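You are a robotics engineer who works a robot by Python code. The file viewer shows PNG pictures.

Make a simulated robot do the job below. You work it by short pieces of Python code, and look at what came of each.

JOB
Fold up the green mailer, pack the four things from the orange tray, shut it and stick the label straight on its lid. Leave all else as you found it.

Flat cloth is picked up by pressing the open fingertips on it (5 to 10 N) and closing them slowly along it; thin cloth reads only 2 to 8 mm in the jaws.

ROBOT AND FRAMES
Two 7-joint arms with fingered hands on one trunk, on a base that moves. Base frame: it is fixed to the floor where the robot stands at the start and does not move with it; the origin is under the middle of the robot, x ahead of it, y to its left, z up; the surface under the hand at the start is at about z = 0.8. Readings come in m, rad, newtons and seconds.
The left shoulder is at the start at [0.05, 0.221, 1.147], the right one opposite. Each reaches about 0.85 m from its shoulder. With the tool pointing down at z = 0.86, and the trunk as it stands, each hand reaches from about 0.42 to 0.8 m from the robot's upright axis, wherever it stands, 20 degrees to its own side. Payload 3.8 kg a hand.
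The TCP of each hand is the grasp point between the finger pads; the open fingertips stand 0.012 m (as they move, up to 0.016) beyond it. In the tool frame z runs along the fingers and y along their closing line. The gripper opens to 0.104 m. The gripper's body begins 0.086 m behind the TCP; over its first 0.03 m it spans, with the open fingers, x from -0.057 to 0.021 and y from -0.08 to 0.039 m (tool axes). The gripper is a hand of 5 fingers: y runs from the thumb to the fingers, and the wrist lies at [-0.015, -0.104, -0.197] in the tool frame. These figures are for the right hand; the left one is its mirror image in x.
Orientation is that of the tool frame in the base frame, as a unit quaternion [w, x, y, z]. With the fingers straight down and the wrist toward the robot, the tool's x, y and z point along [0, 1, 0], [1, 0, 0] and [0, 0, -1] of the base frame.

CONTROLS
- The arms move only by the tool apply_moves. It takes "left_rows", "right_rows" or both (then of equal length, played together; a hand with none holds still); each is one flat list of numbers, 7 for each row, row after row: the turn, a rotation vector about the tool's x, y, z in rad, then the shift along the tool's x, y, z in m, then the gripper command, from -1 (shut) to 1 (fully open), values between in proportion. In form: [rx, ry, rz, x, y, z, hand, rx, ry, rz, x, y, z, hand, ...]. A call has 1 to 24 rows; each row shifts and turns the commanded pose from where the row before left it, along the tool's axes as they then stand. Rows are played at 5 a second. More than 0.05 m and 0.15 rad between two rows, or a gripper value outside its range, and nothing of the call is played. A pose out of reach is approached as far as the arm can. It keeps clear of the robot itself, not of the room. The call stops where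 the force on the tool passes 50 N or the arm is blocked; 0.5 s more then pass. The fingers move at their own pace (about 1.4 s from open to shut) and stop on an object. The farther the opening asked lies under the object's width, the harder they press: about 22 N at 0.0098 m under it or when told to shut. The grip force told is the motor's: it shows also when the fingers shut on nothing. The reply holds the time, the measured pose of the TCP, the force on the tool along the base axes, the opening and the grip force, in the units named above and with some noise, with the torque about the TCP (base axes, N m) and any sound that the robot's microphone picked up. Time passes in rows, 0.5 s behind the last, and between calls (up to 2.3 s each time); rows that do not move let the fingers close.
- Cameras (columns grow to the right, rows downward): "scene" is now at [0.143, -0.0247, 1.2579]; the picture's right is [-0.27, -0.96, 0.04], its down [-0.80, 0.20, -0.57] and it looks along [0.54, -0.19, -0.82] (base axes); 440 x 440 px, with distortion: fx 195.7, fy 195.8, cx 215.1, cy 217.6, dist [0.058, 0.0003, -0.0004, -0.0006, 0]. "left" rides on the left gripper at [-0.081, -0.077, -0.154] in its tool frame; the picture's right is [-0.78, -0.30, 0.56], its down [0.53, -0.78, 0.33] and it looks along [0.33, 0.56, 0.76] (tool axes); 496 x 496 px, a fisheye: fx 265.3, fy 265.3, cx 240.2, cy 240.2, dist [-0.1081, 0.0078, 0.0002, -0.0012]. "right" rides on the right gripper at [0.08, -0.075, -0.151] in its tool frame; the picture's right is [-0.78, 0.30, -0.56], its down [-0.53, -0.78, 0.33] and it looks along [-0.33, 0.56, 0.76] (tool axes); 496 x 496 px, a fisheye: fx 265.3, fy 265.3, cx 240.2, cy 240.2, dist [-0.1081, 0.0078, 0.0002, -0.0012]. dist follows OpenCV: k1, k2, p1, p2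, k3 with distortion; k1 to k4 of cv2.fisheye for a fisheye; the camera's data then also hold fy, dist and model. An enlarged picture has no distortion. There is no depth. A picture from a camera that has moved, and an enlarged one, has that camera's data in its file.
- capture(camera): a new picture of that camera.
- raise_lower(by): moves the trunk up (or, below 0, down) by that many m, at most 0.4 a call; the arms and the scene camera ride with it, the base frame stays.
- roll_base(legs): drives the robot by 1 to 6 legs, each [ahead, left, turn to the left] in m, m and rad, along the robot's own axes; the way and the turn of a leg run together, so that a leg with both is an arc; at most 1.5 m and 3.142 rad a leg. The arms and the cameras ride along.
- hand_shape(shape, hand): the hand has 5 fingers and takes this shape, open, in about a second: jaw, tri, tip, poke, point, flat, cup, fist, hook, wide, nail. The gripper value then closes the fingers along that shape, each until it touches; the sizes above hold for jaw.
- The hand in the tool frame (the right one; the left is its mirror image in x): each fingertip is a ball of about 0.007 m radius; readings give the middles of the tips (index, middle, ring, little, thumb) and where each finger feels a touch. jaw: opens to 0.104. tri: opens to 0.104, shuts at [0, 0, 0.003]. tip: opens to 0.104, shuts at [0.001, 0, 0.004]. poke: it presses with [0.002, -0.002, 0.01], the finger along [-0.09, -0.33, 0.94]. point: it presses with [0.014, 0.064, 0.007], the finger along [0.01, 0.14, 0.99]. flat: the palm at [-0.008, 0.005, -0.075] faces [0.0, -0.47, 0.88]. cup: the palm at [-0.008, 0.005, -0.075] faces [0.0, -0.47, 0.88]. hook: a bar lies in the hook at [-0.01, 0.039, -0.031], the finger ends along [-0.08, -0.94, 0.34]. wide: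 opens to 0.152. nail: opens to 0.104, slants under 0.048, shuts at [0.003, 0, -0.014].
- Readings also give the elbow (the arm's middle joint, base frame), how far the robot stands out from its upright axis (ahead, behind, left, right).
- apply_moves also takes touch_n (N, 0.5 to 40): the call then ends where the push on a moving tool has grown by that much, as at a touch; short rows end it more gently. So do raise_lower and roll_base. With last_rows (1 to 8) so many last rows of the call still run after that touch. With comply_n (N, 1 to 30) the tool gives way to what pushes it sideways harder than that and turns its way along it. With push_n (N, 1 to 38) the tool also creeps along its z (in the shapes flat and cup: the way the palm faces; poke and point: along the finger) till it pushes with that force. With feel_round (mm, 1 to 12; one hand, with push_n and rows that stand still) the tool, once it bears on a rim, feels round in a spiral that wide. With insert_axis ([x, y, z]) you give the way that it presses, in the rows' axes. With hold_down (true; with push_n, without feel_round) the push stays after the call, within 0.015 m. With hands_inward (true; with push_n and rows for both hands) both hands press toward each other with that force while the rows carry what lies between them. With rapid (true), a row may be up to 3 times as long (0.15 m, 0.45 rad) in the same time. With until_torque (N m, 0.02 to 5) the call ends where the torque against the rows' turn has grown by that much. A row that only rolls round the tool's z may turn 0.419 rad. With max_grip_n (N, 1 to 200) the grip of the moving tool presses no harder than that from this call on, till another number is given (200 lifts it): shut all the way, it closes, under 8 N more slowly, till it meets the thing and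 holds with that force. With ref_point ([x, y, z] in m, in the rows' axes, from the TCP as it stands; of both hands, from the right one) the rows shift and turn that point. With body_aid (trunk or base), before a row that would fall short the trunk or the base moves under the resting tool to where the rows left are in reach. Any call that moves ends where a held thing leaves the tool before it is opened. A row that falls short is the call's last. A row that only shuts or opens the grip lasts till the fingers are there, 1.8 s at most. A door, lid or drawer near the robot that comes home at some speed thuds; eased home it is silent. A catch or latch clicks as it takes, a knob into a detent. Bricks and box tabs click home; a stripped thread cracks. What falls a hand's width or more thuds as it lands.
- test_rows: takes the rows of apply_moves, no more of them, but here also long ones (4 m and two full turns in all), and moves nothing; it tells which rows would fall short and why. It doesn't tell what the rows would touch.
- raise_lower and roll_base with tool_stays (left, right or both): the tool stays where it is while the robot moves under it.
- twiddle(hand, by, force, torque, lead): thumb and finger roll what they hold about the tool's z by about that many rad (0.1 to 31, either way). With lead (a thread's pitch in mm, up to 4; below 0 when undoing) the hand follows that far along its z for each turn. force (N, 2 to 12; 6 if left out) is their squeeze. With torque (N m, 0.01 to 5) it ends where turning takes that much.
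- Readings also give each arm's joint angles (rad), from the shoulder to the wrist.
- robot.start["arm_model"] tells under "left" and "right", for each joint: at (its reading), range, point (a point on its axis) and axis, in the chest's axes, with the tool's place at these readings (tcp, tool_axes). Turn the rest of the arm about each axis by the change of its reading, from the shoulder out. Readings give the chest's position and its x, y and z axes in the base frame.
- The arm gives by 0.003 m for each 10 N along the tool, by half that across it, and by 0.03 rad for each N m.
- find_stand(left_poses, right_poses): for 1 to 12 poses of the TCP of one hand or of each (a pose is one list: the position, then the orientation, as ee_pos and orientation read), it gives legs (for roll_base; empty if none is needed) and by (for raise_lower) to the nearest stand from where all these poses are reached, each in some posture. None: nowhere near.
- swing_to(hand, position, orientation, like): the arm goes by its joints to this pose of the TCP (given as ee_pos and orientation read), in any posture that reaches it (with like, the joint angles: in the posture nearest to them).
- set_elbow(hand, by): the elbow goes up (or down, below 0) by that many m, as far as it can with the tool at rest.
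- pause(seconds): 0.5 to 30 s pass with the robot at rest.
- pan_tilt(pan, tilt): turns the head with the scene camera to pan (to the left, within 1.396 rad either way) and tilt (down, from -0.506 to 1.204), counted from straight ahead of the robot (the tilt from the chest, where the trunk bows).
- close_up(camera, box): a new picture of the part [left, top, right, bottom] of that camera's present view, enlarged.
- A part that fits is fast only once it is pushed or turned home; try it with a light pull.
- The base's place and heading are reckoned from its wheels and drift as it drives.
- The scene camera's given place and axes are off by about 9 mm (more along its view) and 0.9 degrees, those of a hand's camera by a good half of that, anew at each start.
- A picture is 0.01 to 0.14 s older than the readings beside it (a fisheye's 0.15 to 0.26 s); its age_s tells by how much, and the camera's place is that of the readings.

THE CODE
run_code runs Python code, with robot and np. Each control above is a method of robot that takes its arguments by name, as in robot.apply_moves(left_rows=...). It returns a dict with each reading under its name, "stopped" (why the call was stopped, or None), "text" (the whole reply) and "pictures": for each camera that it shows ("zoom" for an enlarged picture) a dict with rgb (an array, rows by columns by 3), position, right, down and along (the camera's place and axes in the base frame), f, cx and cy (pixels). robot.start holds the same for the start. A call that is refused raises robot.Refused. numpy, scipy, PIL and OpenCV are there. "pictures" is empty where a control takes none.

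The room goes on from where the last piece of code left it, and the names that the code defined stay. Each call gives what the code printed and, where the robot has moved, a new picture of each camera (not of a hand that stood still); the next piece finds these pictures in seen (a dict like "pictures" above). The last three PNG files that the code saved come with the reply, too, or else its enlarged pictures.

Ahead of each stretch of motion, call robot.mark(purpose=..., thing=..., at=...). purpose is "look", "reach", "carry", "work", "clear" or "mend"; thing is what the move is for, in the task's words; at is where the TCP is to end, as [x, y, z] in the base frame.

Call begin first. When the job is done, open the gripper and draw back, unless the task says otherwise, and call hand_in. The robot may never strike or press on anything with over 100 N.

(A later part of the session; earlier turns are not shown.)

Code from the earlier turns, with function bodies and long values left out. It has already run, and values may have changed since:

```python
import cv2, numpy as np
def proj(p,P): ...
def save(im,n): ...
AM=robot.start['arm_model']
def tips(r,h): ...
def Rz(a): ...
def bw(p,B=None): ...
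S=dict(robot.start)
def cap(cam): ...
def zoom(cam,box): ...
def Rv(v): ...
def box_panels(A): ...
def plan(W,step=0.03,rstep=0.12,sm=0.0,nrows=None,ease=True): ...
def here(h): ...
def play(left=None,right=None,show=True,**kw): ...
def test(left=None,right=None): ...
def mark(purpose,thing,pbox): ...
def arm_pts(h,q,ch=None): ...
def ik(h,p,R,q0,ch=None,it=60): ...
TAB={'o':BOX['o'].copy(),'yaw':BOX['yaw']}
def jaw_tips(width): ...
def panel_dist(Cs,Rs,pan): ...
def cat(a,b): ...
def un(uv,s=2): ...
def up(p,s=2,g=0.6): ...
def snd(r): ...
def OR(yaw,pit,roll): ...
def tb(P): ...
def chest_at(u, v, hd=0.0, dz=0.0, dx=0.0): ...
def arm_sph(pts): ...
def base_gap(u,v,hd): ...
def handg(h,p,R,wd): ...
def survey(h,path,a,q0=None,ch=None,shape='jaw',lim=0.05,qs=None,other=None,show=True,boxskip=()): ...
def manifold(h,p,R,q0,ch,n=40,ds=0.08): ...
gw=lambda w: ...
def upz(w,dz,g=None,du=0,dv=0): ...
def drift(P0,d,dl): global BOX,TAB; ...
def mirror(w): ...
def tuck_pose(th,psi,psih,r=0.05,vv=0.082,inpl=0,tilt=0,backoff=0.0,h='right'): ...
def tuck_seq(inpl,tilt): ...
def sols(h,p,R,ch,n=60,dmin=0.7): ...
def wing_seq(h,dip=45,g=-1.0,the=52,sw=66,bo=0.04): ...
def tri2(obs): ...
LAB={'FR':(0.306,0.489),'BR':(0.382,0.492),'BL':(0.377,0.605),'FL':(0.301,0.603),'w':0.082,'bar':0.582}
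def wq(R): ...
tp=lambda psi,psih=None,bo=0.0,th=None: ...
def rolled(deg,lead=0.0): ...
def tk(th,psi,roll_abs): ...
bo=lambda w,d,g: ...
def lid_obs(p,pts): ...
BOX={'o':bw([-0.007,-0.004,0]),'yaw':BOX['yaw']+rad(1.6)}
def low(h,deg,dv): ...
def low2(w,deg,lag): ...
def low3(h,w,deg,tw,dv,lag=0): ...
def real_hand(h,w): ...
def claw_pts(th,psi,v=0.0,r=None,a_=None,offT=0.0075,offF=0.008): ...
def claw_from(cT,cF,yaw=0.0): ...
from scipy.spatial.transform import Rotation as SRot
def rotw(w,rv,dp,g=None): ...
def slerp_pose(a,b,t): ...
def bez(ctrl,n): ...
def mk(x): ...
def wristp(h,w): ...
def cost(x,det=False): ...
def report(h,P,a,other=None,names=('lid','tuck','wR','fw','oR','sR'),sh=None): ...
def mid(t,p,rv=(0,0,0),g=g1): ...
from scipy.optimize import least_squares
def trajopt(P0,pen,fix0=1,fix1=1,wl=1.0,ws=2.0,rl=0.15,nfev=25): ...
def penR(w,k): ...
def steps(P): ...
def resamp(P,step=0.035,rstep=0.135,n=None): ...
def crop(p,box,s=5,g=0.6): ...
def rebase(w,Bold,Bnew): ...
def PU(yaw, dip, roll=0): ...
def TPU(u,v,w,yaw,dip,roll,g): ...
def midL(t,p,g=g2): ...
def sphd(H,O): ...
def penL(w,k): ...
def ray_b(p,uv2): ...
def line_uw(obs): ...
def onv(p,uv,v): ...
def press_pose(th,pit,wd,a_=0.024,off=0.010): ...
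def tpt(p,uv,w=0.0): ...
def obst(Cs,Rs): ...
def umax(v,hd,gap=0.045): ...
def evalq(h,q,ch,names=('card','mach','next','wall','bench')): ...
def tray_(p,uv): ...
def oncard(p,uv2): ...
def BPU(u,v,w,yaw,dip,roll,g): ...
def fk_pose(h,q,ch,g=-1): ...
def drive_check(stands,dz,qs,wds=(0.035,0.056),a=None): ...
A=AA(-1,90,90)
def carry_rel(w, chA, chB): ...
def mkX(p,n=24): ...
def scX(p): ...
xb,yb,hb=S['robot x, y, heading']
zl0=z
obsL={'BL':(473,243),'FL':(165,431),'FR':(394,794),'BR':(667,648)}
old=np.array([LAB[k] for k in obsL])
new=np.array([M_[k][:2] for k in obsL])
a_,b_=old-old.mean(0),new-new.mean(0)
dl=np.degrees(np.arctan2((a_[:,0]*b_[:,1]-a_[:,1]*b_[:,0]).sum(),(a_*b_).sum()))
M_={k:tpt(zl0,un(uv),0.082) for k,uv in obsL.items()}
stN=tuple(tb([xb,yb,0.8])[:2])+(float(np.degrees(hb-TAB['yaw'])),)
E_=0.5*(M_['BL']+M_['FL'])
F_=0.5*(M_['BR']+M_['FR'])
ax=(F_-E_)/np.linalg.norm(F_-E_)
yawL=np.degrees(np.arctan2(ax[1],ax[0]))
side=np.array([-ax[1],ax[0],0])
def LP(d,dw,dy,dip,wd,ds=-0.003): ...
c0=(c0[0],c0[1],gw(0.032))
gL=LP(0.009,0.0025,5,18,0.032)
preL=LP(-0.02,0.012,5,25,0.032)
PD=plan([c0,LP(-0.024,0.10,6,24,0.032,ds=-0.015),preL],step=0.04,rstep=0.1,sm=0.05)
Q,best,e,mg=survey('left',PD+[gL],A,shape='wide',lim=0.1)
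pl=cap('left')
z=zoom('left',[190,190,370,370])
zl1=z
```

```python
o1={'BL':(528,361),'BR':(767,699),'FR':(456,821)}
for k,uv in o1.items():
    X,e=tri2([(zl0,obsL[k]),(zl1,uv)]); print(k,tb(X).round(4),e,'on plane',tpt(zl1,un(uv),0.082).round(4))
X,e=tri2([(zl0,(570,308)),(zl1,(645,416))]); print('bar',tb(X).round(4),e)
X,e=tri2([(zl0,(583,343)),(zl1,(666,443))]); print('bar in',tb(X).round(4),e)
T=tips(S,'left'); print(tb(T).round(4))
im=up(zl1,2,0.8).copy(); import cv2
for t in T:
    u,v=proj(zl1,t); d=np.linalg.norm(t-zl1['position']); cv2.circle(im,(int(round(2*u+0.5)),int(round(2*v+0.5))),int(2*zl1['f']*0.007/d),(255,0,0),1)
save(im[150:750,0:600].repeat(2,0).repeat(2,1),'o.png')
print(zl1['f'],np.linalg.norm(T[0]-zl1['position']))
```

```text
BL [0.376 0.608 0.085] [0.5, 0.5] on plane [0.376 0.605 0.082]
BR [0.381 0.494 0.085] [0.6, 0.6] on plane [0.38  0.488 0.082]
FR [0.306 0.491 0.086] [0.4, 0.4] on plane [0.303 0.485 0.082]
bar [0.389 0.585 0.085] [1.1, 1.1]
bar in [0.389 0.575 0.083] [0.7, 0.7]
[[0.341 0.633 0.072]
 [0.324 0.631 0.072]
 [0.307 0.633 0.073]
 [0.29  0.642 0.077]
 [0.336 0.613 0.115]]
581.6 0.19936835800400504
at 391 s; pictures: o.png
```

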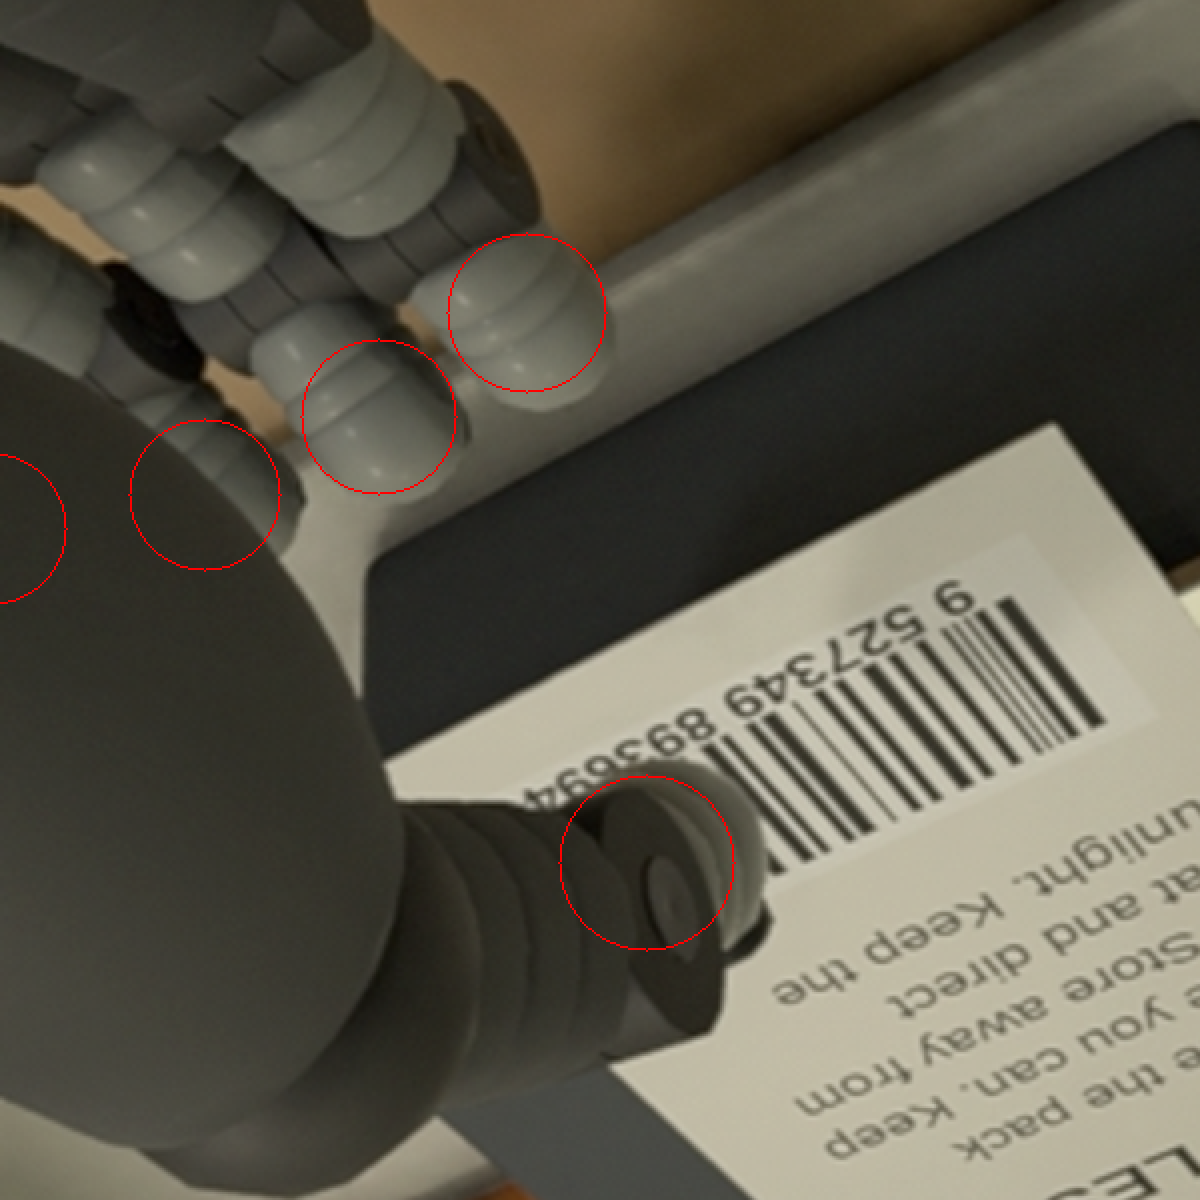

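```python
gL=LP(0.0075,0.0035,5,18,0.032)
PG=plan([preL,LP(-0.008,0.005,5,21,0.032),gL],step=0.012,rstep=0.06,sm=0.008)
PG=PG+[(gL[0],gL[1],-1.0)]
print(len(PG),[tb(bw(w[0])).round(4).tolist() for w in PG])
mark('reach','label on its dispenser',gL[0])
r=play(left=PG,max_grip_n=12); pL=PG; snd(r)
print(tb(tips(S,'left')).round(4))
pl=cap('left'); z=zoom('left',[190,190,370,370]); zl2=z
save(np.hstack([up(pl,2,0.7),up(z,2,0.8)]),'o.png')
```

```text
6 [[0.3353, 0.6247, 0.094], [0.3355, 0.6205, 0.0915], [0.3358, 0.6118, 0.0871], [0.3362, 0.6021, 0.086], [0.3364, 0.5972, 0.0855], [0.3364, 0.5972, 0.0855]]
t 393.8 stopped: None
  left box [0.22  0.719 0.086] F [ 0.378 -0.705  0.9  ] w 0.0 gf 12.7 q [-0.14, 1.714, -1.663, 0.918, -2.049, -1.075, 0.984]
  right box [-0.558  0.356  0.147] F [ 0.047 -0.088  0.5  ] w 0.055 gf 0.1 q [-0.084, 0.047, -0.813, 2.213, -0.89, -1.276, 0.782]
  | left_touch: [[-0.0061, -0.0013, 0.0031], [0.0109, -0.0013, 0.0024], -, -, [0.0005, -0.0024, 0.0043]]
  | left joints allow a turn about the tool's z of: [2.269, -0.349]
  err left [0.149 1.342 0.8  ] mm 0.5 deg
SOUND []
[[0.343 0.596 0.081]
 [0.326 0.596 0.08 ]
 [0.31  0.594 0.085]
 [0.294 0.604 0.088]
 [0.337 0.593 0.092]]
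at 394 s; pictures: scene, left, o.png
```

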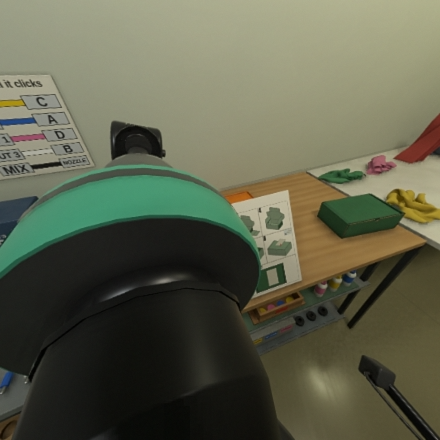

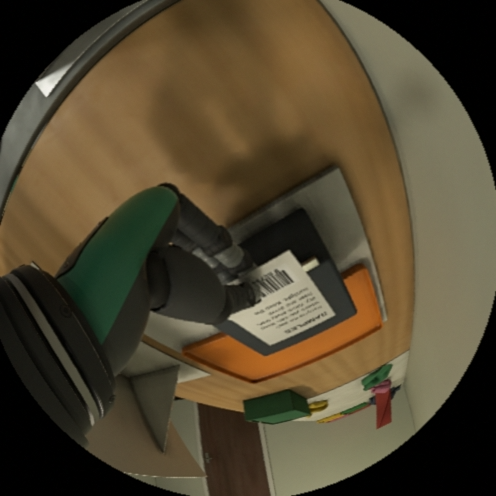

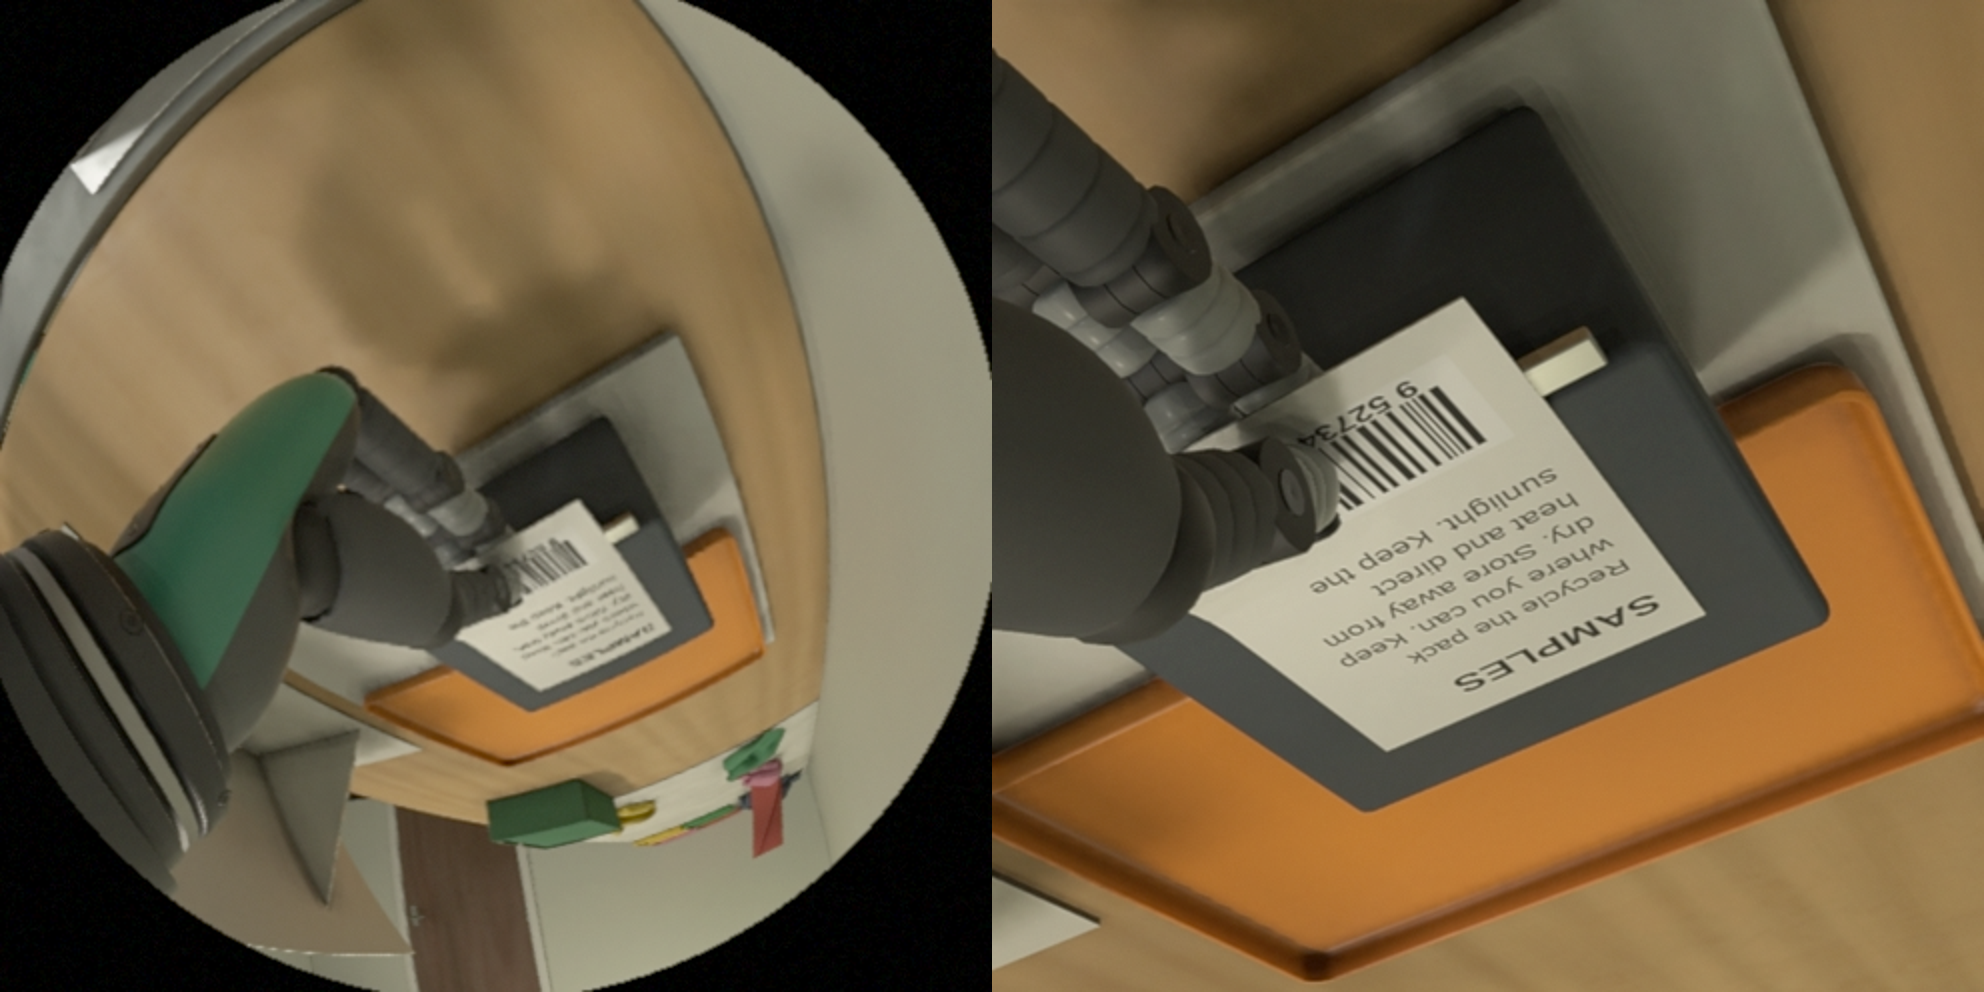

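```python
gC=PG[-1]
def LPc(d,dw,dip=18,dy=5,ds=-0.003):
    w=LP(d,dw,dy,dip,0.0,ds); return (w[0],w[1],-1.0)
PP=plan([gC,LPc(0.0075+0.002,0.0035+0.02),LPc(0.0075+0.007,0.0035+0.045),LPc(0.0075+0.012,0.0035+0.065)],step=0.008,rstep=0.06,sm=0.01)
mark('work','label on its dispenser',PP[-1][0])
r=play(left=PP,touch_n=6); pL=PP; snd(r)
print(tb(S['left_ee_pos']))
pl=cap('left'); z=zoom('left',[190,190,370,370]); zl3=z
save(np.hstack([up(pl,2,0.7),up(z,2,0.8)]),'o.png')
```

```text
t 396.9 stopped: None
  left box [0.22  0.707 0.152] F [0.488 0.148 0.8  ] w 0.0 gf 12.0 q [-0.091, 1.915, -1.681, 1.072, -2.114, -1.089, 1.03]
  right box [-0.558  0.356  0.147] F [-0.541  0.164 -0.8  ] w 0.055 gf 0.1 q [-0.082, 0.044, -0.815, 2.22, -0.89, -1.281, 0.775]
  | left_touch: [[-0.0063, -0.0016, 0.0026], [0.0115, 0.0, 0.0023], -, -, [0.0, -0.0012, 0.0033]]
  | left joints allow a turn about the tool's z of: [2.618, -0.524]
  err left [-0.559  0.706  1.5  ] mm 0.5 deg
SOUND []
[0.336 0.586 0.152]
at 397 s; pictures: scene, left, o.png
```

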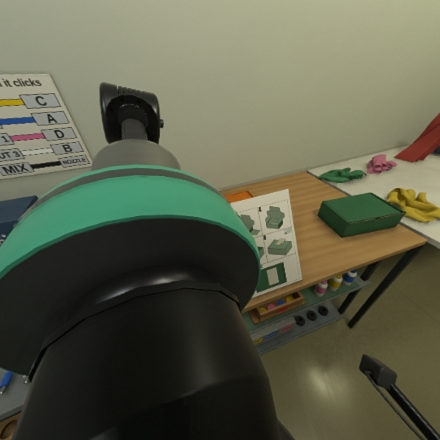

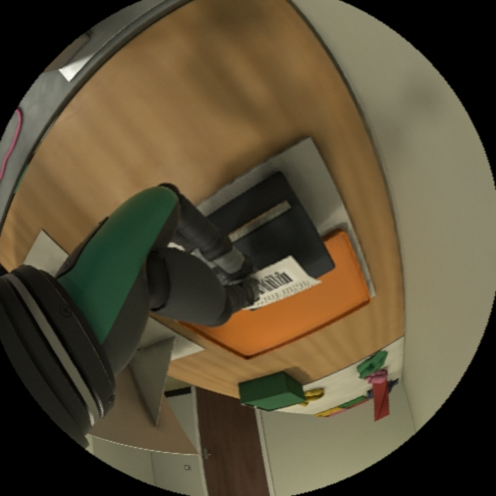

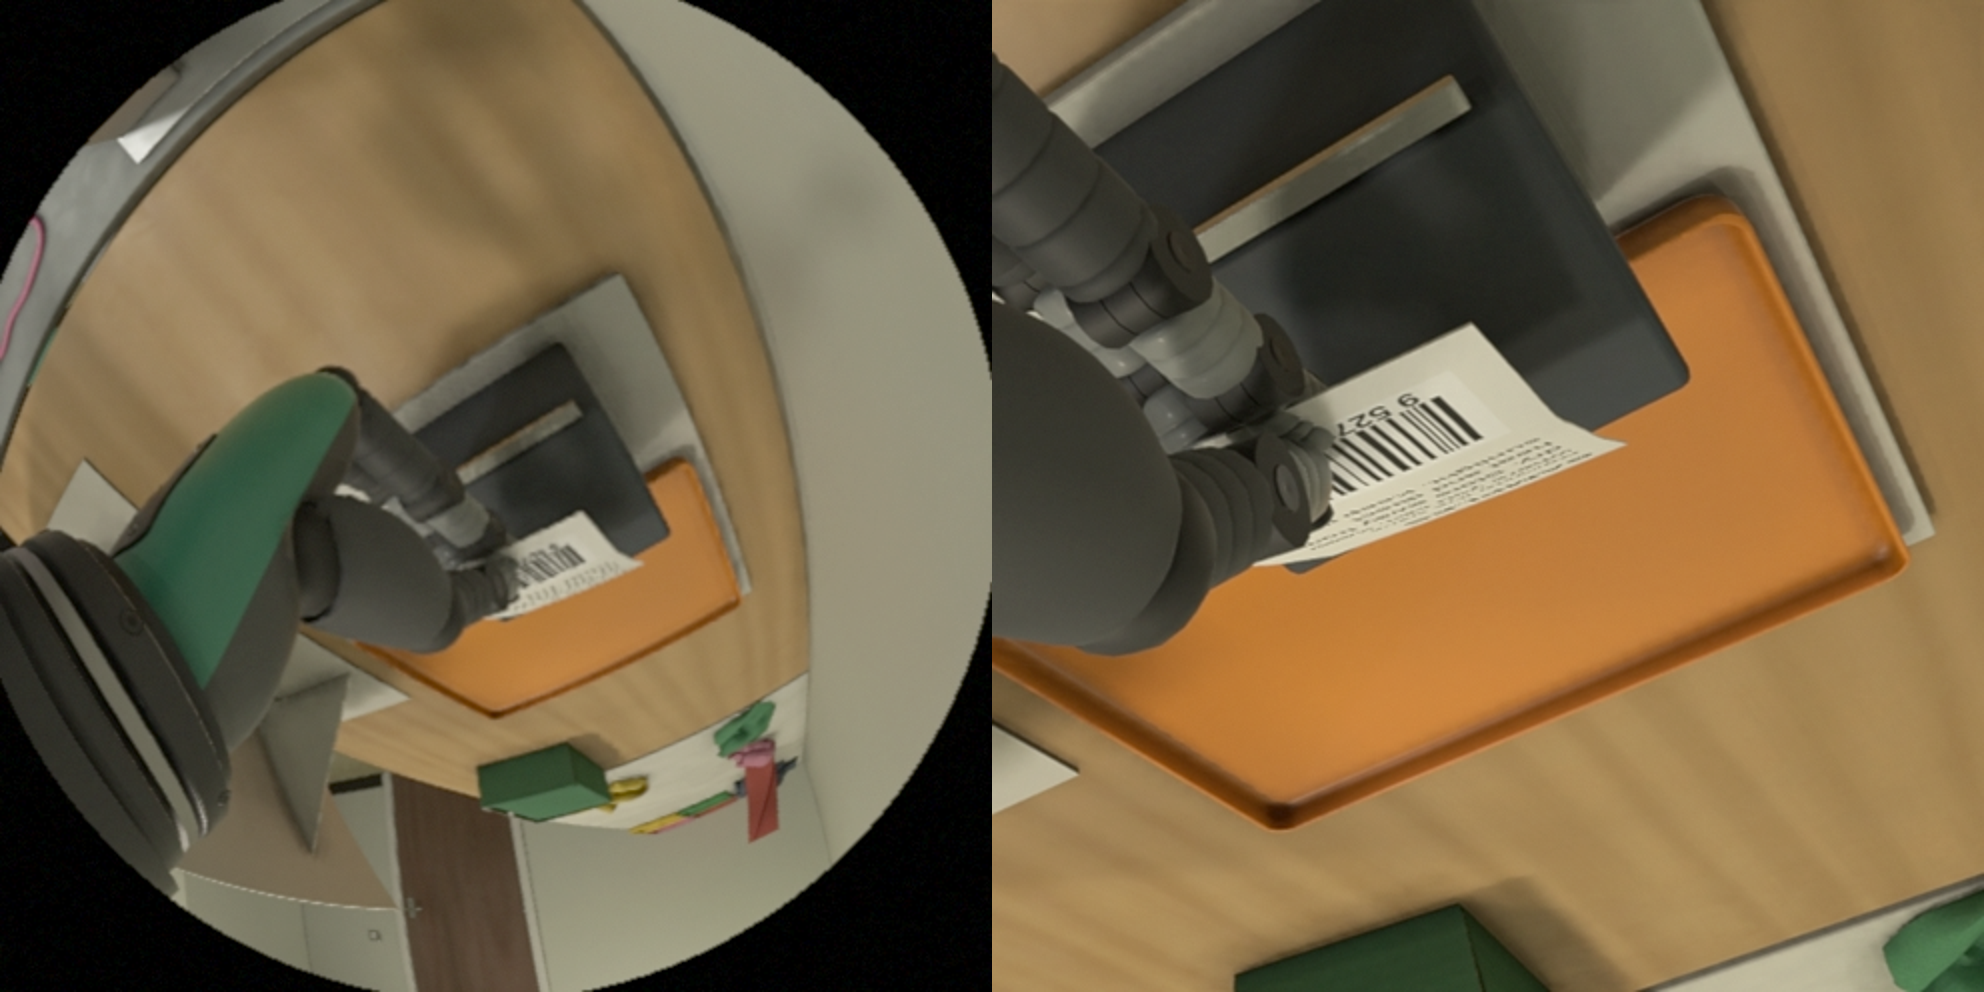

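```python
z=zoom('left',[235,245,335,325]); zl4=z; save(up(z,2,0.9),'o.png')
def on_side(p,uv,o,n):
    c,d=tray_(p,un(uv)); return c+d*((o-c)@n)/(d@n)
oB=M_['BL']
tcp=tb(S['left_ee_pos'])
for p_,uvs in ((zl2,((471,298),(713,615))),(zl3,((479,324),(565,413),(600,432),(635,445)))):
    for uv in uvs:
        X=on_side(p_,uv,oB,side); print(uv,X.round(4),'along %.4f'%((X-tcp)@ax),'dw %.4f'%(X[2]-tcp[2]))
print(tray_(zl3,un((600,430))))
```

```text
(471, 298) [0.377 0.613 0.094] along -0.0257 dw -0.0580
(713, 615) [0.381 0.509 0.094] along 0.0783 dw -0.0584
(479, 324) [0.377 0.601 0.164] along -0.0136 dw 0.0116
(565, 413) [0.379 0.563 0.152] along 0.0249 dw 0.0004
(600, 432) [0.38  0.532 0.135] along 0.0553 dw -0.0166
(635, 445) [0.382 0.484 0.106] along 0.1036 dw -0.0460
(array([0.395, 0.715, 0.275]), array([-0.065, -0.792, -0.607]))
at 397 s; pictures: o.png
```

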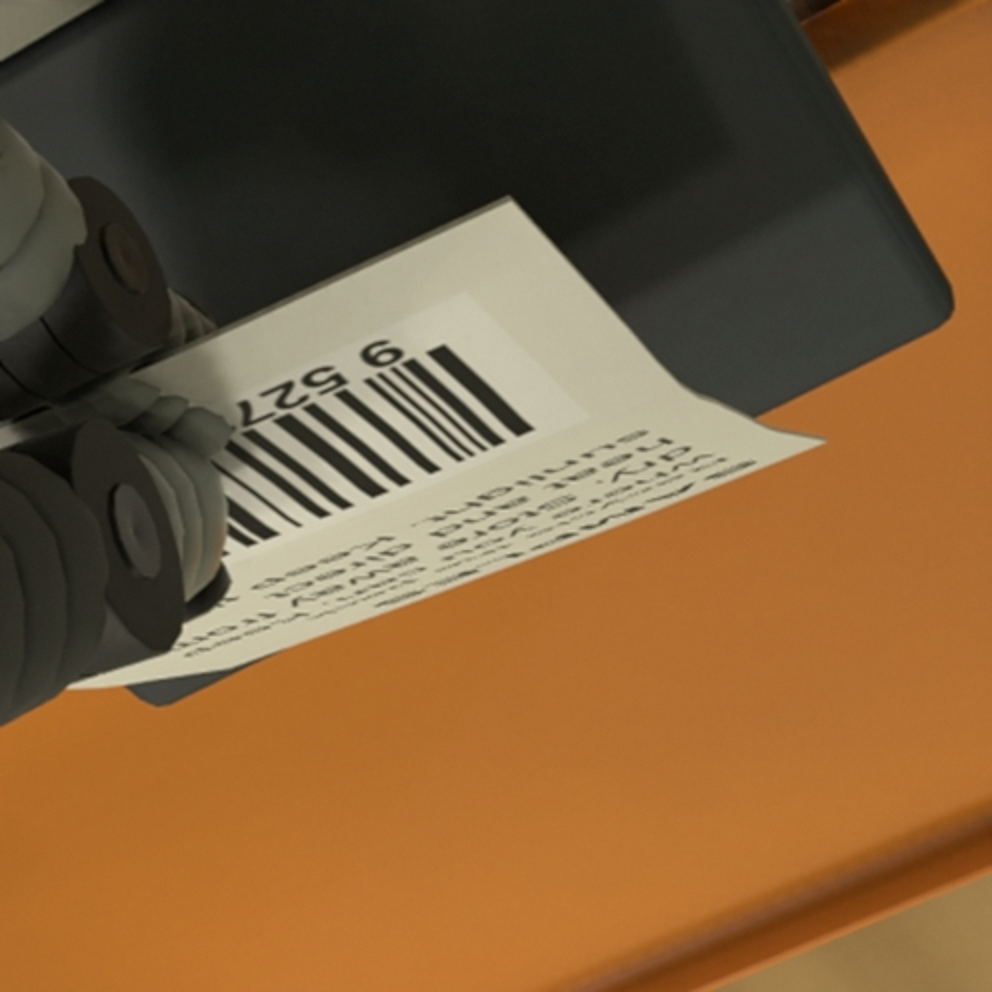

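```python
print('box TAB',tb(BOX['o']).round(4),np.degrees(BOX['yaw']-TAB['yaw']))
WLID=0.0755
pl_=BPU(-0.036,-0.02,WLID+0.036,5,20,0,-1.0)
HLp=handg('left',pl_[0],pl_[1],0.001); pn=box_panels(A)
print('left to lid',[(n,round(float(panel_dist(HLp[0],HLp[1],pn[n])[0].min()),4)) for n in ('lid','fw')])
def rpress(u,v,yaw,pit,wd,dw=0.0,roll=0):
    R=OR(yaw,pit,roll); T=jaw_tips(wd)[[0,1,2,4]]; X=T@R.T; c=0.5*(X[1]+X[3]); c=0.25*(X[0]+X[1])+0.5*X[3]
    return (np.array([u-c[0],v-c[1],WLID+0.0075+dw-X[:,2].min()]),R,gw(wd))
for yaw in (50,65,80,95):
    for pit in (0,12):
        w=rpress(0.04,-0.02,yaw,pit,0.026); H=handg('right',w[0],w[1],0.026)
        d=(np.linalg.norm(H[0][:,None]-HLp[0][None],axis=-1)-H[1][:,None]-HLp[1][None]); i,j=np.unravel_index(d.argmin(),d.shape)
        print(yaw,pit,H[2][i],HLp[2][j],round(float(d.min()),3),(jaw_tips(0.026)@w[1].T+w[0]).round(3)[[0,1,2,4]].tolist())
loR,hiR=np.array(AM['right']['range']).T
qRn=np.array(S['right_joint angles'])
for st in ((-0.45,-0.09,0),(-0.47,-0.15,0),(-0.45,-0.18,10),(-0.47,-0.05,-10),(-0.43,-0.12,10)):
    ch=chest_at(*st,0); o=[]
    for yaw in (55,70,85):
        w=rpress(0.04,-0.02,yaw,0,0.026); q=qRn
        for t in np.linspace(0,1,8): 
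            ww=slerp_pose(carry_rel(here('right'),chest_at(*stN,0),ch),w,t); q,e=ik('right',ww[0],ww[1],q,ch)
        o.append('y%d e%.0f %s'%(yaw,e*1e3,q.round(2)))
    print(st,base_gap(*st)); print('   ','\n    '.join(o))
```

```text
box TAB [ 0.062 -0.102  0.   ] -4.423705006802159
left to lid [('lid', -0.0016), ('fw', -0.0009)]
50 0 cam wrist 0.008 [[0.048, 0.0, 0.083], [0.061, -0.011, 0.083], [0.074, -0.02, 0.087], [0.026, -0.035, 0.084]]
50 12 cam wrist -0.019 [[0.047, 0.0, 0.091], [0.06, -0.011, 0.09], [0.073, -0.021, 0.094], [0.026, -0.035, 0.083]]
65 0 cam wrist 0.013 [[0.042, 0.002, 0.083], [0.058, -0.006, 0.083], [0.073, -0.012, 0.087], [0.03, -0.038, 0.084]]
65 12 cam wrist 0.007 [[0.042, 0.001, 0.091], [0.057, -0.006, 0.09], [0.072, -0.013, 0.094], [0.03, -0.038, 0.083]]
80 0 cam wrist 0.033 [[0.036, 0.001, 0.083], [0.053, -0.002, 0.083], [0.069, -0.003, 0.087], [0.035, -0.04, 0.084]]
80 12 thumb ring 0.04 [[0.036, 0.001, 0.091], [0.053, -0.002, 0.09], [0.069, -0.004, 0.094], [0.035, -0.04, 0.083]]
95 0 thumb ring 0.051 [[0.031, -0.0, 0.083], [0.048, 0.001, 0.083], [0.064, 0.004, 0.087], [0.041, -0.041, 0.084]]
95 12 index index 0.05 [[0.031, -0.001, 0.091], [0.048, 0.001, 0.09], [0.064, 0.003, 0.094], [0.041, -0.04, 0.083]]
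(-0.45, -0.09, 0) (np.float64(0.134), np.float64(0.087))
    y55 e0 [ 0.64  0.21 -0.51  1.5   0.69 -1.3  -0.37]
    y70 e0 [ 0.74  0.26 -0.59  1.38  0.94 -1.31 -0.63]
    y85 e0 [ 0.86  0.27 -0.68  1.23  1.16 -1.35 -0.91]
(-0.47, -0.15, 0) (np.float64(0.156), np.float64(0.109))
    y55 e0 [ 0.73  0.04 -0.54  1.31  0.59 -1.25 -0.35]
    y70 e0 [ 0.83  0.09 -0.62  1.18  0.85 -1.26 -0.62]
    y85 e0 [ 0.95  0.09 -0.7   1.    1.08 -1.3  -0.92]
(-0.45, -0.18, 10) (np.float64(0.117), np.float64(0.065))
    y55 e0 [ 0.58  0.17 -0.46  1.56  0.52 -1.31 -0.21]
    y70 e0 [ 0.67  0.24 -0.53  1.46  0.79 -1.3  -0.46]
    y85 e0 [ 0.78  0.28 -0.61  1.33  1.03 -1.32 -0.73]
(-0.47, -0.05, -10) (np.float64(0.125), np.float64(0.142))
    y55 e0 [ 0.81  0.07 -0.59  1.2   0.77 -1.25 -0.54]
    y70 e0 [ 0.93  0.08 -0.67  1.04  1.01 -1.28 -0.83]
    y85 e0 [ 1.06  0.04 -0.74  0.81  1.21 -1.34 -1.15]
(-0.43, -0.12, 10) (np.float64(0.095), np.float64(0.039))
    y55 e0 [ 0.46  0.33 -0.4   1.74  0.63 -1.33 -0.22]
    y70 e0 [ 0.56  0.42 -0.48  1.64  0.89 -1.31 -0.47]
    y85 e0 [ 0.68  0.46 -0.58  1.52  1.12 -1.33 -0.73]
at 397 s; pictures: none, as the robot has not moved
```

```python
for dip in (18,24,30,36,42):
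    o=[]
    for wd in (0.001,0.018):
        w=BPU(-0.036,-0.02,WLID,5,dip,0,-1); H=handg('left',w[0],w[1],wd); m=H[0][:,0]>-0.078-H[1]*0.7
        i=np.argmin(np.where(m,H[0][:,2]-H[1],9)); o.append('%s hmin %.3f at u %.3f'%(H[2][i],WLID-(H[0][i,2]-H[1][i]),H[0][i,0]))
    print(dip,o)
# label model in the tool frame of the left hand
SEG=0.115/3
def lab_pts(x):
    # x: origin(3) of the near edge's middle, yaw about y, roll about the long axis, three pitch angles (toward +y = down)
    R=Rv([0,x[3],0])@Rv([0,0,x[4]]); P=[np.array(x[:3])]
    for a in x[5:8]: P.append(P[-1]+SEG*R@np.array([0,np.sin(a),np.cos(a)]))
    P=np.array(P); sx=R[:,0]*0.038
    return P-sx,P+sx   # left (camera side), right
def tool_world(h):
    q=S[h+'_orientation']; return np.array(S[h+'_ee_pos']),SRot.from_quat([q[1],q[2],q[3],q[0]]).as_matrix()
pW,RW=tool_world('left')
def res(x):
    L,Rr=lab_pts(x); L=L@RW.T+pW; Rr=Rr@RW.T+pW; o=[]
    for P,uv in ((L[0],(511,195)),(L[1],(684,386)),(L[2],(762,426)),(L[3],(827,441))): o+=list(np.array(proj(zl4,P))-un(uv))
    def dl(Pa,Pb,uv):
        a,b=np.array(proj(zl4,Pa)),np.array(proj(zl4,Pb)); d=(b-a)/np.linalg.norm(b-a); e=un(uv)-a; return d[0]*e[1]-d[1]*e[0]
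    o+=[dl(L[0],Rr[0],(220,330)),dl(L[3],Rr[3],(270,658)),dl(L[3],Rr[3],(550,550))]
    c=np.array([0,-0.001,0.003])-np.array(x[:3]); n=(Rv([0,x[3],0])@Rv([0,0,x[4]]))@np.array([0,np.cos(x[5]),-np.sin(x[5])])
    return np.r_[o,(c@n)*1000,(x[0]+0.003)*300,x[4]*30]
rr=least_squares(res,[-0.003,0,-0.011,-0.08,0,0,0.2,0.25]); xl=rr.x; print(xl[:3].round(4),np.degrees(xl[3:]).round(1),rr.fun.round(1))
L,Rr=lab_pts(xl); print(tb(L@RW.T+pW).round(3),tb(Rr@RW.T+pW).round(3))
```

```text
18 ['middle hmin 0.041 at u -0.069', 'middle hmin 0.047 at u -0.073']
24 ['middle hmin 0.038 at u -0.072', 'middle hmin 0.043 at u -0.076']
30 ['middle hmin 0.034 at u -0.075', 'middle hmin 0.038 at u -0.080']
36 ['middle hmin 0.029 at u -0.077', 'middle hmin 0.034 at u -0.057']
42 ['middle hmin 0.026 at u -0.053', 'middle hmin 0.032 at u -0.059']
[-0.003  0.    -0.009] [ 4.7  6.1 -5.4 10.6 12.5] [ 0.2  0.9 -0.7  0.3  2.2 -1.  -1.6  0.1 -0.9  0.9 -0.3 -0.1 -0.1  3.2]
[[0.376 0.595 0.158]
 [0.378 0.558 0.149]
 [0.38  0.524 0.131]
 [0.382 0.492 0.111]] [[0.301 0.594 0.152]
 [0.302 0.556 0.143]
 [0.304 0.523 0.125]
 [0.307 0.49  0.105]]
at 397 s; pictures: none, as the robot has not moved
```

```python
def place_R(dip,x=None):
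    x=xl if x is None else x
    # hand orientation that makes the label's cross axis level and along the box's v
    sx=(Rv([0,x[3],0])@Rv([0,0,x[4]]))[:,0]
    f=lambda a:(PU(a[0],dip,a[1])@sx)[[0,2]]
    a=least_squares(f,[5,0]).x; return PU(a[0],dip,a[1]),a
RP,a_=place_R(30); print(a_)
def lab_box(w,x=None):
    L,Rr=lab_pts(xl if x is None else x); return L@w[1].T+w[0],Rr@w[1].T+w[0]
w=(np.zeros(3),RP,-1); L,Rr=lab_box(w); C_=0.5*(L+Rr); print(C_.round(4))
plT=(np.array([0.0605-C_[3,0],-0.02-C_[3,1],WLID-C_[3,2]]),RP,-1.0); plH=(np.array([0.0605-0.092,plT[0][1],WLID+0.039]),RP,-1.0); print(plT[0],plH[0])
HLp=handg('left',plH[0],plH[1],0.001); print('left to lid',[(n,round(float(panel_dist(HLp[0],HLp[1],pn[n])[0].min()),4)) for n in ('lid','fw')])
for yaw in (70,80,90):
    w=rpress(0.04,-0.02,yaw,0,0.026); H=handg('right',w[0],w[1],0.026)
    d=(np.linalg.norm(H[0][:,None]-HLp[0][None],axis=-1)-H[1][:,None]-HLp[1][None]); i,j=np.unravel_index(d.argmin(),d.shape); print(yaw,H[2][i],HLp[2][j],round(float(d.min()),3))
chN=chest_at(*stN,0)
cL=(pL[-1][0],pL[-1][1],-1.0)
def TW(u,v,w,yaw,dip): return TPU(u,v,w,yaw,dip,0,-1.0)
for st in ((-0.45,-0.09,0),(-0.46,-0.16,0),(-0.45,-0.18,10),(-0.47,-0.22,15),(-0.5,-0.2,0),(-0.45,-0.12,10)):
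    ch=chest_at(*st,0); end=carry_rel(upz(plT,0.05,du=-0.015),ch,chN)
    W=[cL,TW(0.29,0.50,0.26,-82,22),TW(0.10,0.27,0.35,-82,26),TW(-0.18,0.17,0.30,-85,30),end]
    P=plan(W,step=0.045,rstep=0.12,sm=0.08)
    print(st,tb(bw(end[0])).round(3)); Q,best,e,mg=survey('left',P,A,shape='wide',lim=0.08)
    Q2,_,_,_=survey('left',[upz(plT,0.05,du=-0.015),plT,plH],A,q0=Q[-1],ch=ch,shape='wide',lim=0.0)
```

```text
[ 5.356 -3.462]
[[-0.008  0.003  0.004]
 [ 0.027  0.003 -0.012]
 [ 0.056  0.003 -0.036]
 [ 0.085  0.003 -0.062]]
[-0.024 -0.022  0.138] [-0.032 -0.022  0.114]
left to lid [('lid', 0.0079), ('fw', 0.0089)]
70 cam wrist -0.008
80 cam wrist 0.009
90 cam wrist 0.029
(-0.45, -0.09, 0) [-0.49   0.232  0.188]
  n 26 ikerr 77.4 margins [0.   0.   0.89 0.37 0.   0.82 0.65] qend [-1.15  2.57  1.11  2.12 -1.88  0.92  1.64] elbow [-0.105  0.431  0.508]
    block:middle 40@0 card:middle 43@12 wall:cam 48@0 mach:forearm 73@0 mach:wrist 79@0
  n 2 ikerr 94.2 margins [0.   0.   1.46 0.39 0.88 1.08 1.33] qend [-1.15  2.57  0.92  2.1  -1.98  0.71  1.68] elbow [-0.17   0.27   0.503]
    
(-0.46, -0.16, 0) [-0.42   0.223  0.188]
  n 24 ikerr 79.5 margins [0.   0.   0.89 0.36 0.   0.91 0.64] qend [-1.15  2.57  1.07  2.08 -1.88  1.03  1.63] elbow [-0.105  0.43   0.507]
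    block:middle 40@0 card:middle 41@12 wall:cam 48@0 mach:forearm 73@0 mach:wrist 79@0
  n 2 ikerr 51.1 margins [0.   0.   1.49 0.43 0.86 0.98 1.32] qend [-1.15  2.57  0.87  2.07 -2.    0.78  1.68] elbow [-0.18   0.201  0.502]
    
(-0.45, -0.18, 10) [-0.483  0.229  0.188]
  n 26 ikerr 76.7 margins [0.   0.   0.89 0.37 0.   0.91 0.66] qend [-1.15  2.57  1.09  2.11 -1.87  0.89  1.47] elbow [-0.105  0.43   0.508]
    block:middle 40@0 card:middle 43@12 wall:cam 48@0 mach:forearm 73@0 mach:wrist 79@0
  n 2 ikerr 79.8 margins [0.   0.   1.48 0.41 0.88 1.11 1.5 ] qend [-1.15  2.57  0.9   2.09 -1.98  0.68  1.51] elbow [-0.237  0.224  0.503]
    
(-0.47, -0.22, 15) [-0.49   0.203  0.188]
  n 26 ikerr 77.1 margins [0.   0.   0.89 0.37 0.   0.91 0.65] qend [-1.15  2.57  1.07  2.04 -1.83  0.82  1.31] elbow [-0.105  0.43   0.507]
    block:middle 40@0 card:middle 43@12 wall:cam 48@0 mach:forearm 73@0 mach:wrist 79@0
  n 2 ikerr 85.9 margins [0.   0.   1.49 0.48 0.94 1.18 1.66] qend [-1.15  2.57  0.89  2.03 -1.92  0.61  1.34] elbow [-0.293  0.201  0.502]
    
(-0.5, -0.2, 0) [-0.379  0.184  0.188]
  n 23 ikerr 79.7 margins [0.   0.   0.89 0.36 0.   0.91 0.63] qend [-1.15  2.57  1.04  1.95 -1.84  1.01  1.51] elbow [-0.104  0.43   0.506]
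    block:middle 40@0 card:middle 41@12 wall:cam 48@0 mach:forearm 73@0 mach:wrist 79@0
  n 2 ikerr 36.5 margins [0.   0.   1.53 0.56 0.92 0.99 1.44] qend [-1.15  2.57  0.83  1.95 -1.94  0.75  1.56] elbow [-0.22   0.162  0.501]
    
(-0.45, -0.12, 10) [-0.542  0.238  0.188]
  n 27 ikerr 91.3 margins [0.   0.   0.89 0.37 0.   0.86 0.65] qend [-1.15  2.57  1.11  2.13 -1.87  0.81  1.48] elbow [-0.105  0.431  0.508]
    block:middle 40@0 card:middle 42@12 wall:cam 48@0 mach:forearm 73@0 mach:wrist 79@0
  n 2 ikerr 118.6 margins [0.   0.   1.45 0.38 0.9  1.2  1.5 ] qend [-1.15  2.57  0.94  2.12 -1.96  0.62  1.5 ] elbow [-0.237  0.283  0.504]
at 397 s; pictures: none, as the robot has not moved
```

```python
qL0=np.array(S['left_joint angles'])
stP=(-0.45,-0.14,5); chP=chest_at(*stP,0); print(base_gap(*stP))
endP=upz(plT,0.05,du=-0.015)
q,e=ik('left',endP[0],endP[1],np.array([1.0,0.3,-1.4,2.0,0.4,-1.5,-1.8]),chP,it=100)
M=manifold('left',endP[0],endP[1],q,chP,n=20,ds=0.15)
for m in M[::3]: print(m.round(2),tb(bw(arm_pts('left',m,chP)[2][3])).round(2))
qP=min(M,key=lambda m:np.abs(m-[1.2,0.4,-1.6,2,0.5,-1.5,-1.6]).sum()); print(qP.round(2))
for t in np.linspace(0,1,11):
    q=qL0+(qP-qL0)*t; w,pts=fk_pose('left',q,chN); HA=cat(handg('left',w[0],w[1],0.002),arm_sph(pts)); D=obst(HA[0],HA[1]); i=D['card'].argmin()
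    Rt=Rz(BOX['yaw']-TAB['yaw'])@w[1]
    print('%.1f'%t,tb(bw(w[0])).round(2),'card %s %.0f'%(HA[2][i],D['card'][i]*1e3),'z',Rt[:,2].round(2),'y',Rt[:,1].round(2),'elb',tb(bw(pts[3])).round(2))
```

```text
(np.float64(0.13), np.float64(0.074))
[ 0.29 -0.4  -0.53  1.92 -0.4  -1.91 -2.81] [-0.34 -0.04  0.18]
[ 0.4  -0.24 -0.61  1.92 -0.19 -1.96 -2.63] [-0.31  0.01  0.17]
[ 0.55 -0.05 -0.74  1.92  0.08 -1.97 -2.39] [-0.28  0.06  0.18]
[ 0.72  0.12 -0.89  1.92  0.34 -1.93 -2.16] [-0.24  0.11  0.21]
[ 0.93  0.25 -1.07  1.92  0.58 -1.83 -1.96] [-0.21  0.15  0.25]
[ 1.16  0.35 -1.28  1.92  0.79 -1.69 -1.79] [-0.19  0.18  0.31]
[ 1.41  0.39 -1.52  1.92  0.97 -1.52 -1.65] [-0.17  0.19  0.37]
[ 1.67  0.37 -1.76  1.92  1.14 -1.33 -1.54] [-0.16  0.19  0.44]
[ 1.93  0.29 -1.99  1.92  1.3  -1.12 -1.46] [-0.16  0.17  0.5 ]
[ 2.16  0.16 -2.21  1.92  1.46 -0.89 -1.4 ] [-0.18  0.13  0.56]
[ 2.36 -0.02 -2.38  1.92  1.66 -0.65 -1.4 ] [-0.2   0.08  0.61]
[ 2.52 -0.2  -2.51  1.92  1.92 -0.43 -1.49] [-0.23  0.02  0.63]
[ 1.41  0.39 -1.52  1.92  0.97 -1.52 -1.65]
0.0 [0.34 0.59 0.15] card forearm 162 z [ 0.13 -0.94 -0.31] y [-0.04  0.31 -0.95] elb [0.04 0.67 0.5 ]
0.1 [0.3  0.52 0.11] card forearm 99 z [ 0.16 -0.98  0.06] y [-0.05 -0.07 -1.  ] elb [0.05 0.68 0.46]
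0.2 [0.26 0.45 0.09] card forearm 43 z [ 0.29 -0.89  0.36] y [-0.01 -0.38 -0.93] elb [0.05 0.68 0.41]
0.3 [0.22 0.4  0.07] card forearm -8 z [ 0.45 -0.72  0.52] y [ 0.08 -0.55 -0.83] elb [0.04 0.66 0.37]
0.4 [0.17 0.34 0.05] card forearm -48 z [ 0.62 -0.57  0.54] y [ 0.15 -0.59 -0.79] elb [0.03 0.64 0.33]
0.5 [0.1  0.28 0.03] card wrist -38 z [ 0.75 -0.49  0.44] y [ 0.14 -0.54 -0.83] elb [0.01 0.6  0.31]
0.6 [0.01 0.23 0.03] card cam -20 z [ 0.83 -0.5   0.25] y [ 0.03 -0.41 -0.91] elb [-0.02  0.56  0.3 ]
0.7 [-0.11  0.18  0.05] card elbow 26 z [ 0.8  -0.6   0.03] y [-0.13 -0.22 -0.97] elb [-0.04  0.51  0.3 ]
0.8 [-0.24  0.16  0.08] card elbow 63 z [ 0.63 -0.75 -0.19] y [-0.26  0.03 -0.97] elb [-0.08  0.47  0.31]
0.9 [-0.37  0.17  0.13] card elbow 110 z [ 0.33 -0.87 -0.37] y [-0.24  0.3  -0.92] elb [-0.12  0.43  0.33]
1.0 [-0.48  0.23  0.19] card elbow 164 z [-0.04 -0.86 -0.5 ] y [-0.03  0.5  -0.86] elb [-0.16  0.4   0.37]
at 397 s; pictures: none, as the robot has not moved
```

```python
def flip(q): 
    q=q.copy(); q[4]+=-np.pi if q[4]>0 else np.pi; q[5]*=-1; q[6]+=-np.pi if q[6]>0 else np.pi; return q
q,e=ik('left',endP[0],endP[1],flip(qP),chP,it=100); M2=manifold('left',endP[0],endP[1],q,chP,n=20,ds=0.15)
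for m in M2[::3]: print(m.round(2),tb(bw(arm_pts('left',m,chP)[2][3])).round(2))
def showlin(qa,qb,ch,n=11):
    for t in np.linspace(0,1,n):
        q=qa+(qb-qa)*t; w,pts=fk_pose('left',q,ch); HA=cat(handg('left',w[0],w[1],0.002),arm_sph(pts)); D=obst(HA[0],HA[1]); i=D['card'].argmin()
        Rt=Rz(BOX['yaw']-TAB['yaw'])@w[1]
        print('%.1f'%t,tb(bw(w[0])).round(2),'card %s %.0f'%(HA[2][i],D['card'][i]*1e3),'z',Rt[:,2].round(2),'y',Rt[:,1].round(2),'elb',tb(bw(pts[3])).round(2))
qP2=q; print(qP2.round(2)); showlin(qL0,qP2,chN)
```

```text
[ 0.68  0.08 -0.85  1.92 -2.86  1.94  0.93] [-0.25  0.1   0.2 ]
[ 0.86  0.21 -1.    1.92 -2.64  1.87  1.12] [-0.22  0.14  0.24]
[ 1.08  0.32 -1.21  1.92 -2.42  1.74  1.3 ] [-0.2   0.17  0.29]
[ 1.33  0.38 -1.44  1.92 -2.23  1.58  1.45] [-0.18  0.19  0.35]
[ 1.59  0.38 -1.68  1.92 -2.06  1.4   1.57] [-0.16  0.19  0.41]
[ 1.84  0.33 -1.92  1.92 -1.9   1.19  1.66] [-0.16  0.17  0.48]
[ 2.08  0.21 -2.14  1.92 -1.74  0.97  1.72] [-0.17  0.14  0.54]
[ 2.3   0.05 -2.33  1.92 -1.55  0.73  1.75] [-0.19  0.1   0.59]
[ 2.47 -0.14 -2.47  1.92 -1.32  0.5   1.69] [-0.22  0.04  0.63]
[ 2.59 -0.3  -2.57  1.92 -1.02  0.33  1.52] [-0.25 -0.    0.64]
[ 1.41  0.39 -1.52  1.92 -2.17  1.52  1.49]
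0.0 [0.34 0.59 0.15] card forearm 162 z [ 0.13 -0.94 -0.31] y [-0.04  0.31 -0.95] elb [0.04 0.67 0.5 ]
0.1 [0.3  0.57 0.04] card forearm 99 z [ 0.26 -0.91 -0.33] y [-0.19  0.29 -0.94] elb [0.05 0.68 0.46]
0.2 [ 0.23  0.53 -0.06] card forearm 43 z [ 0.32 -0.86 -0.4 ] y [-0.34  0.28 -0.9 ] elb [0.05 0.68 0.41]
0.3 [ 0.14  0.47 -0.13] card forearm -8 z [ 0.32 -0.82 -0.48] y [-0.47  0.3  -0.83] elb [0.04 0.66 0.37]
0.4 [ 0.03  0.39 -0.16] card forearm -48 z [ 0.27 -0.79 -0.55] y [-0.56  0.34 -0.76] elb [0.03 0.64 0.33]
0.5 [-0.08  0.32 -0.16] card forearm -38 z [ 0.19 -0.77 -0.61] y [-0.6   0.41 -0.69] elb [0.01 0.6  0.31]
0.6 [-0.2   0.27 -0.12] card cam -18 z [ 0.1  -0.76 -0.65] y [-0.57  0.49 -0.66] elb [-0.02  0.56  0.3 ]
0.7 [-0.29  0.23 -0.06] card elbow 26 z [ 0.02 -0.75 -0.66] y [-0.5   0.56 -0.66] elb [-0.04  0.51  0.3 ]
0.8 [-0.38  0.21  0.02] card elbow 63 z [-0.03 -0.77 -0.64] y [-0.37  0.6  -0.71] elb [-0.08  0.47  0.31]
0.9 [-0.44  0.21  0.1 ] card elbow 110 z [-0.05 -0.81 -0.59] y [-0.21  0.59 -0.78] elb [-0.12  0.43  0.33]
1.0 [-0.48  0.23  0.19] card elbow 164 z [-0.04 -0.86 -0.5 ] y [-0.03  0.5  -0.86] elb [-0.16  0.4   0.37]
at 397 s; pictures: none, as the robot has not moved
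```

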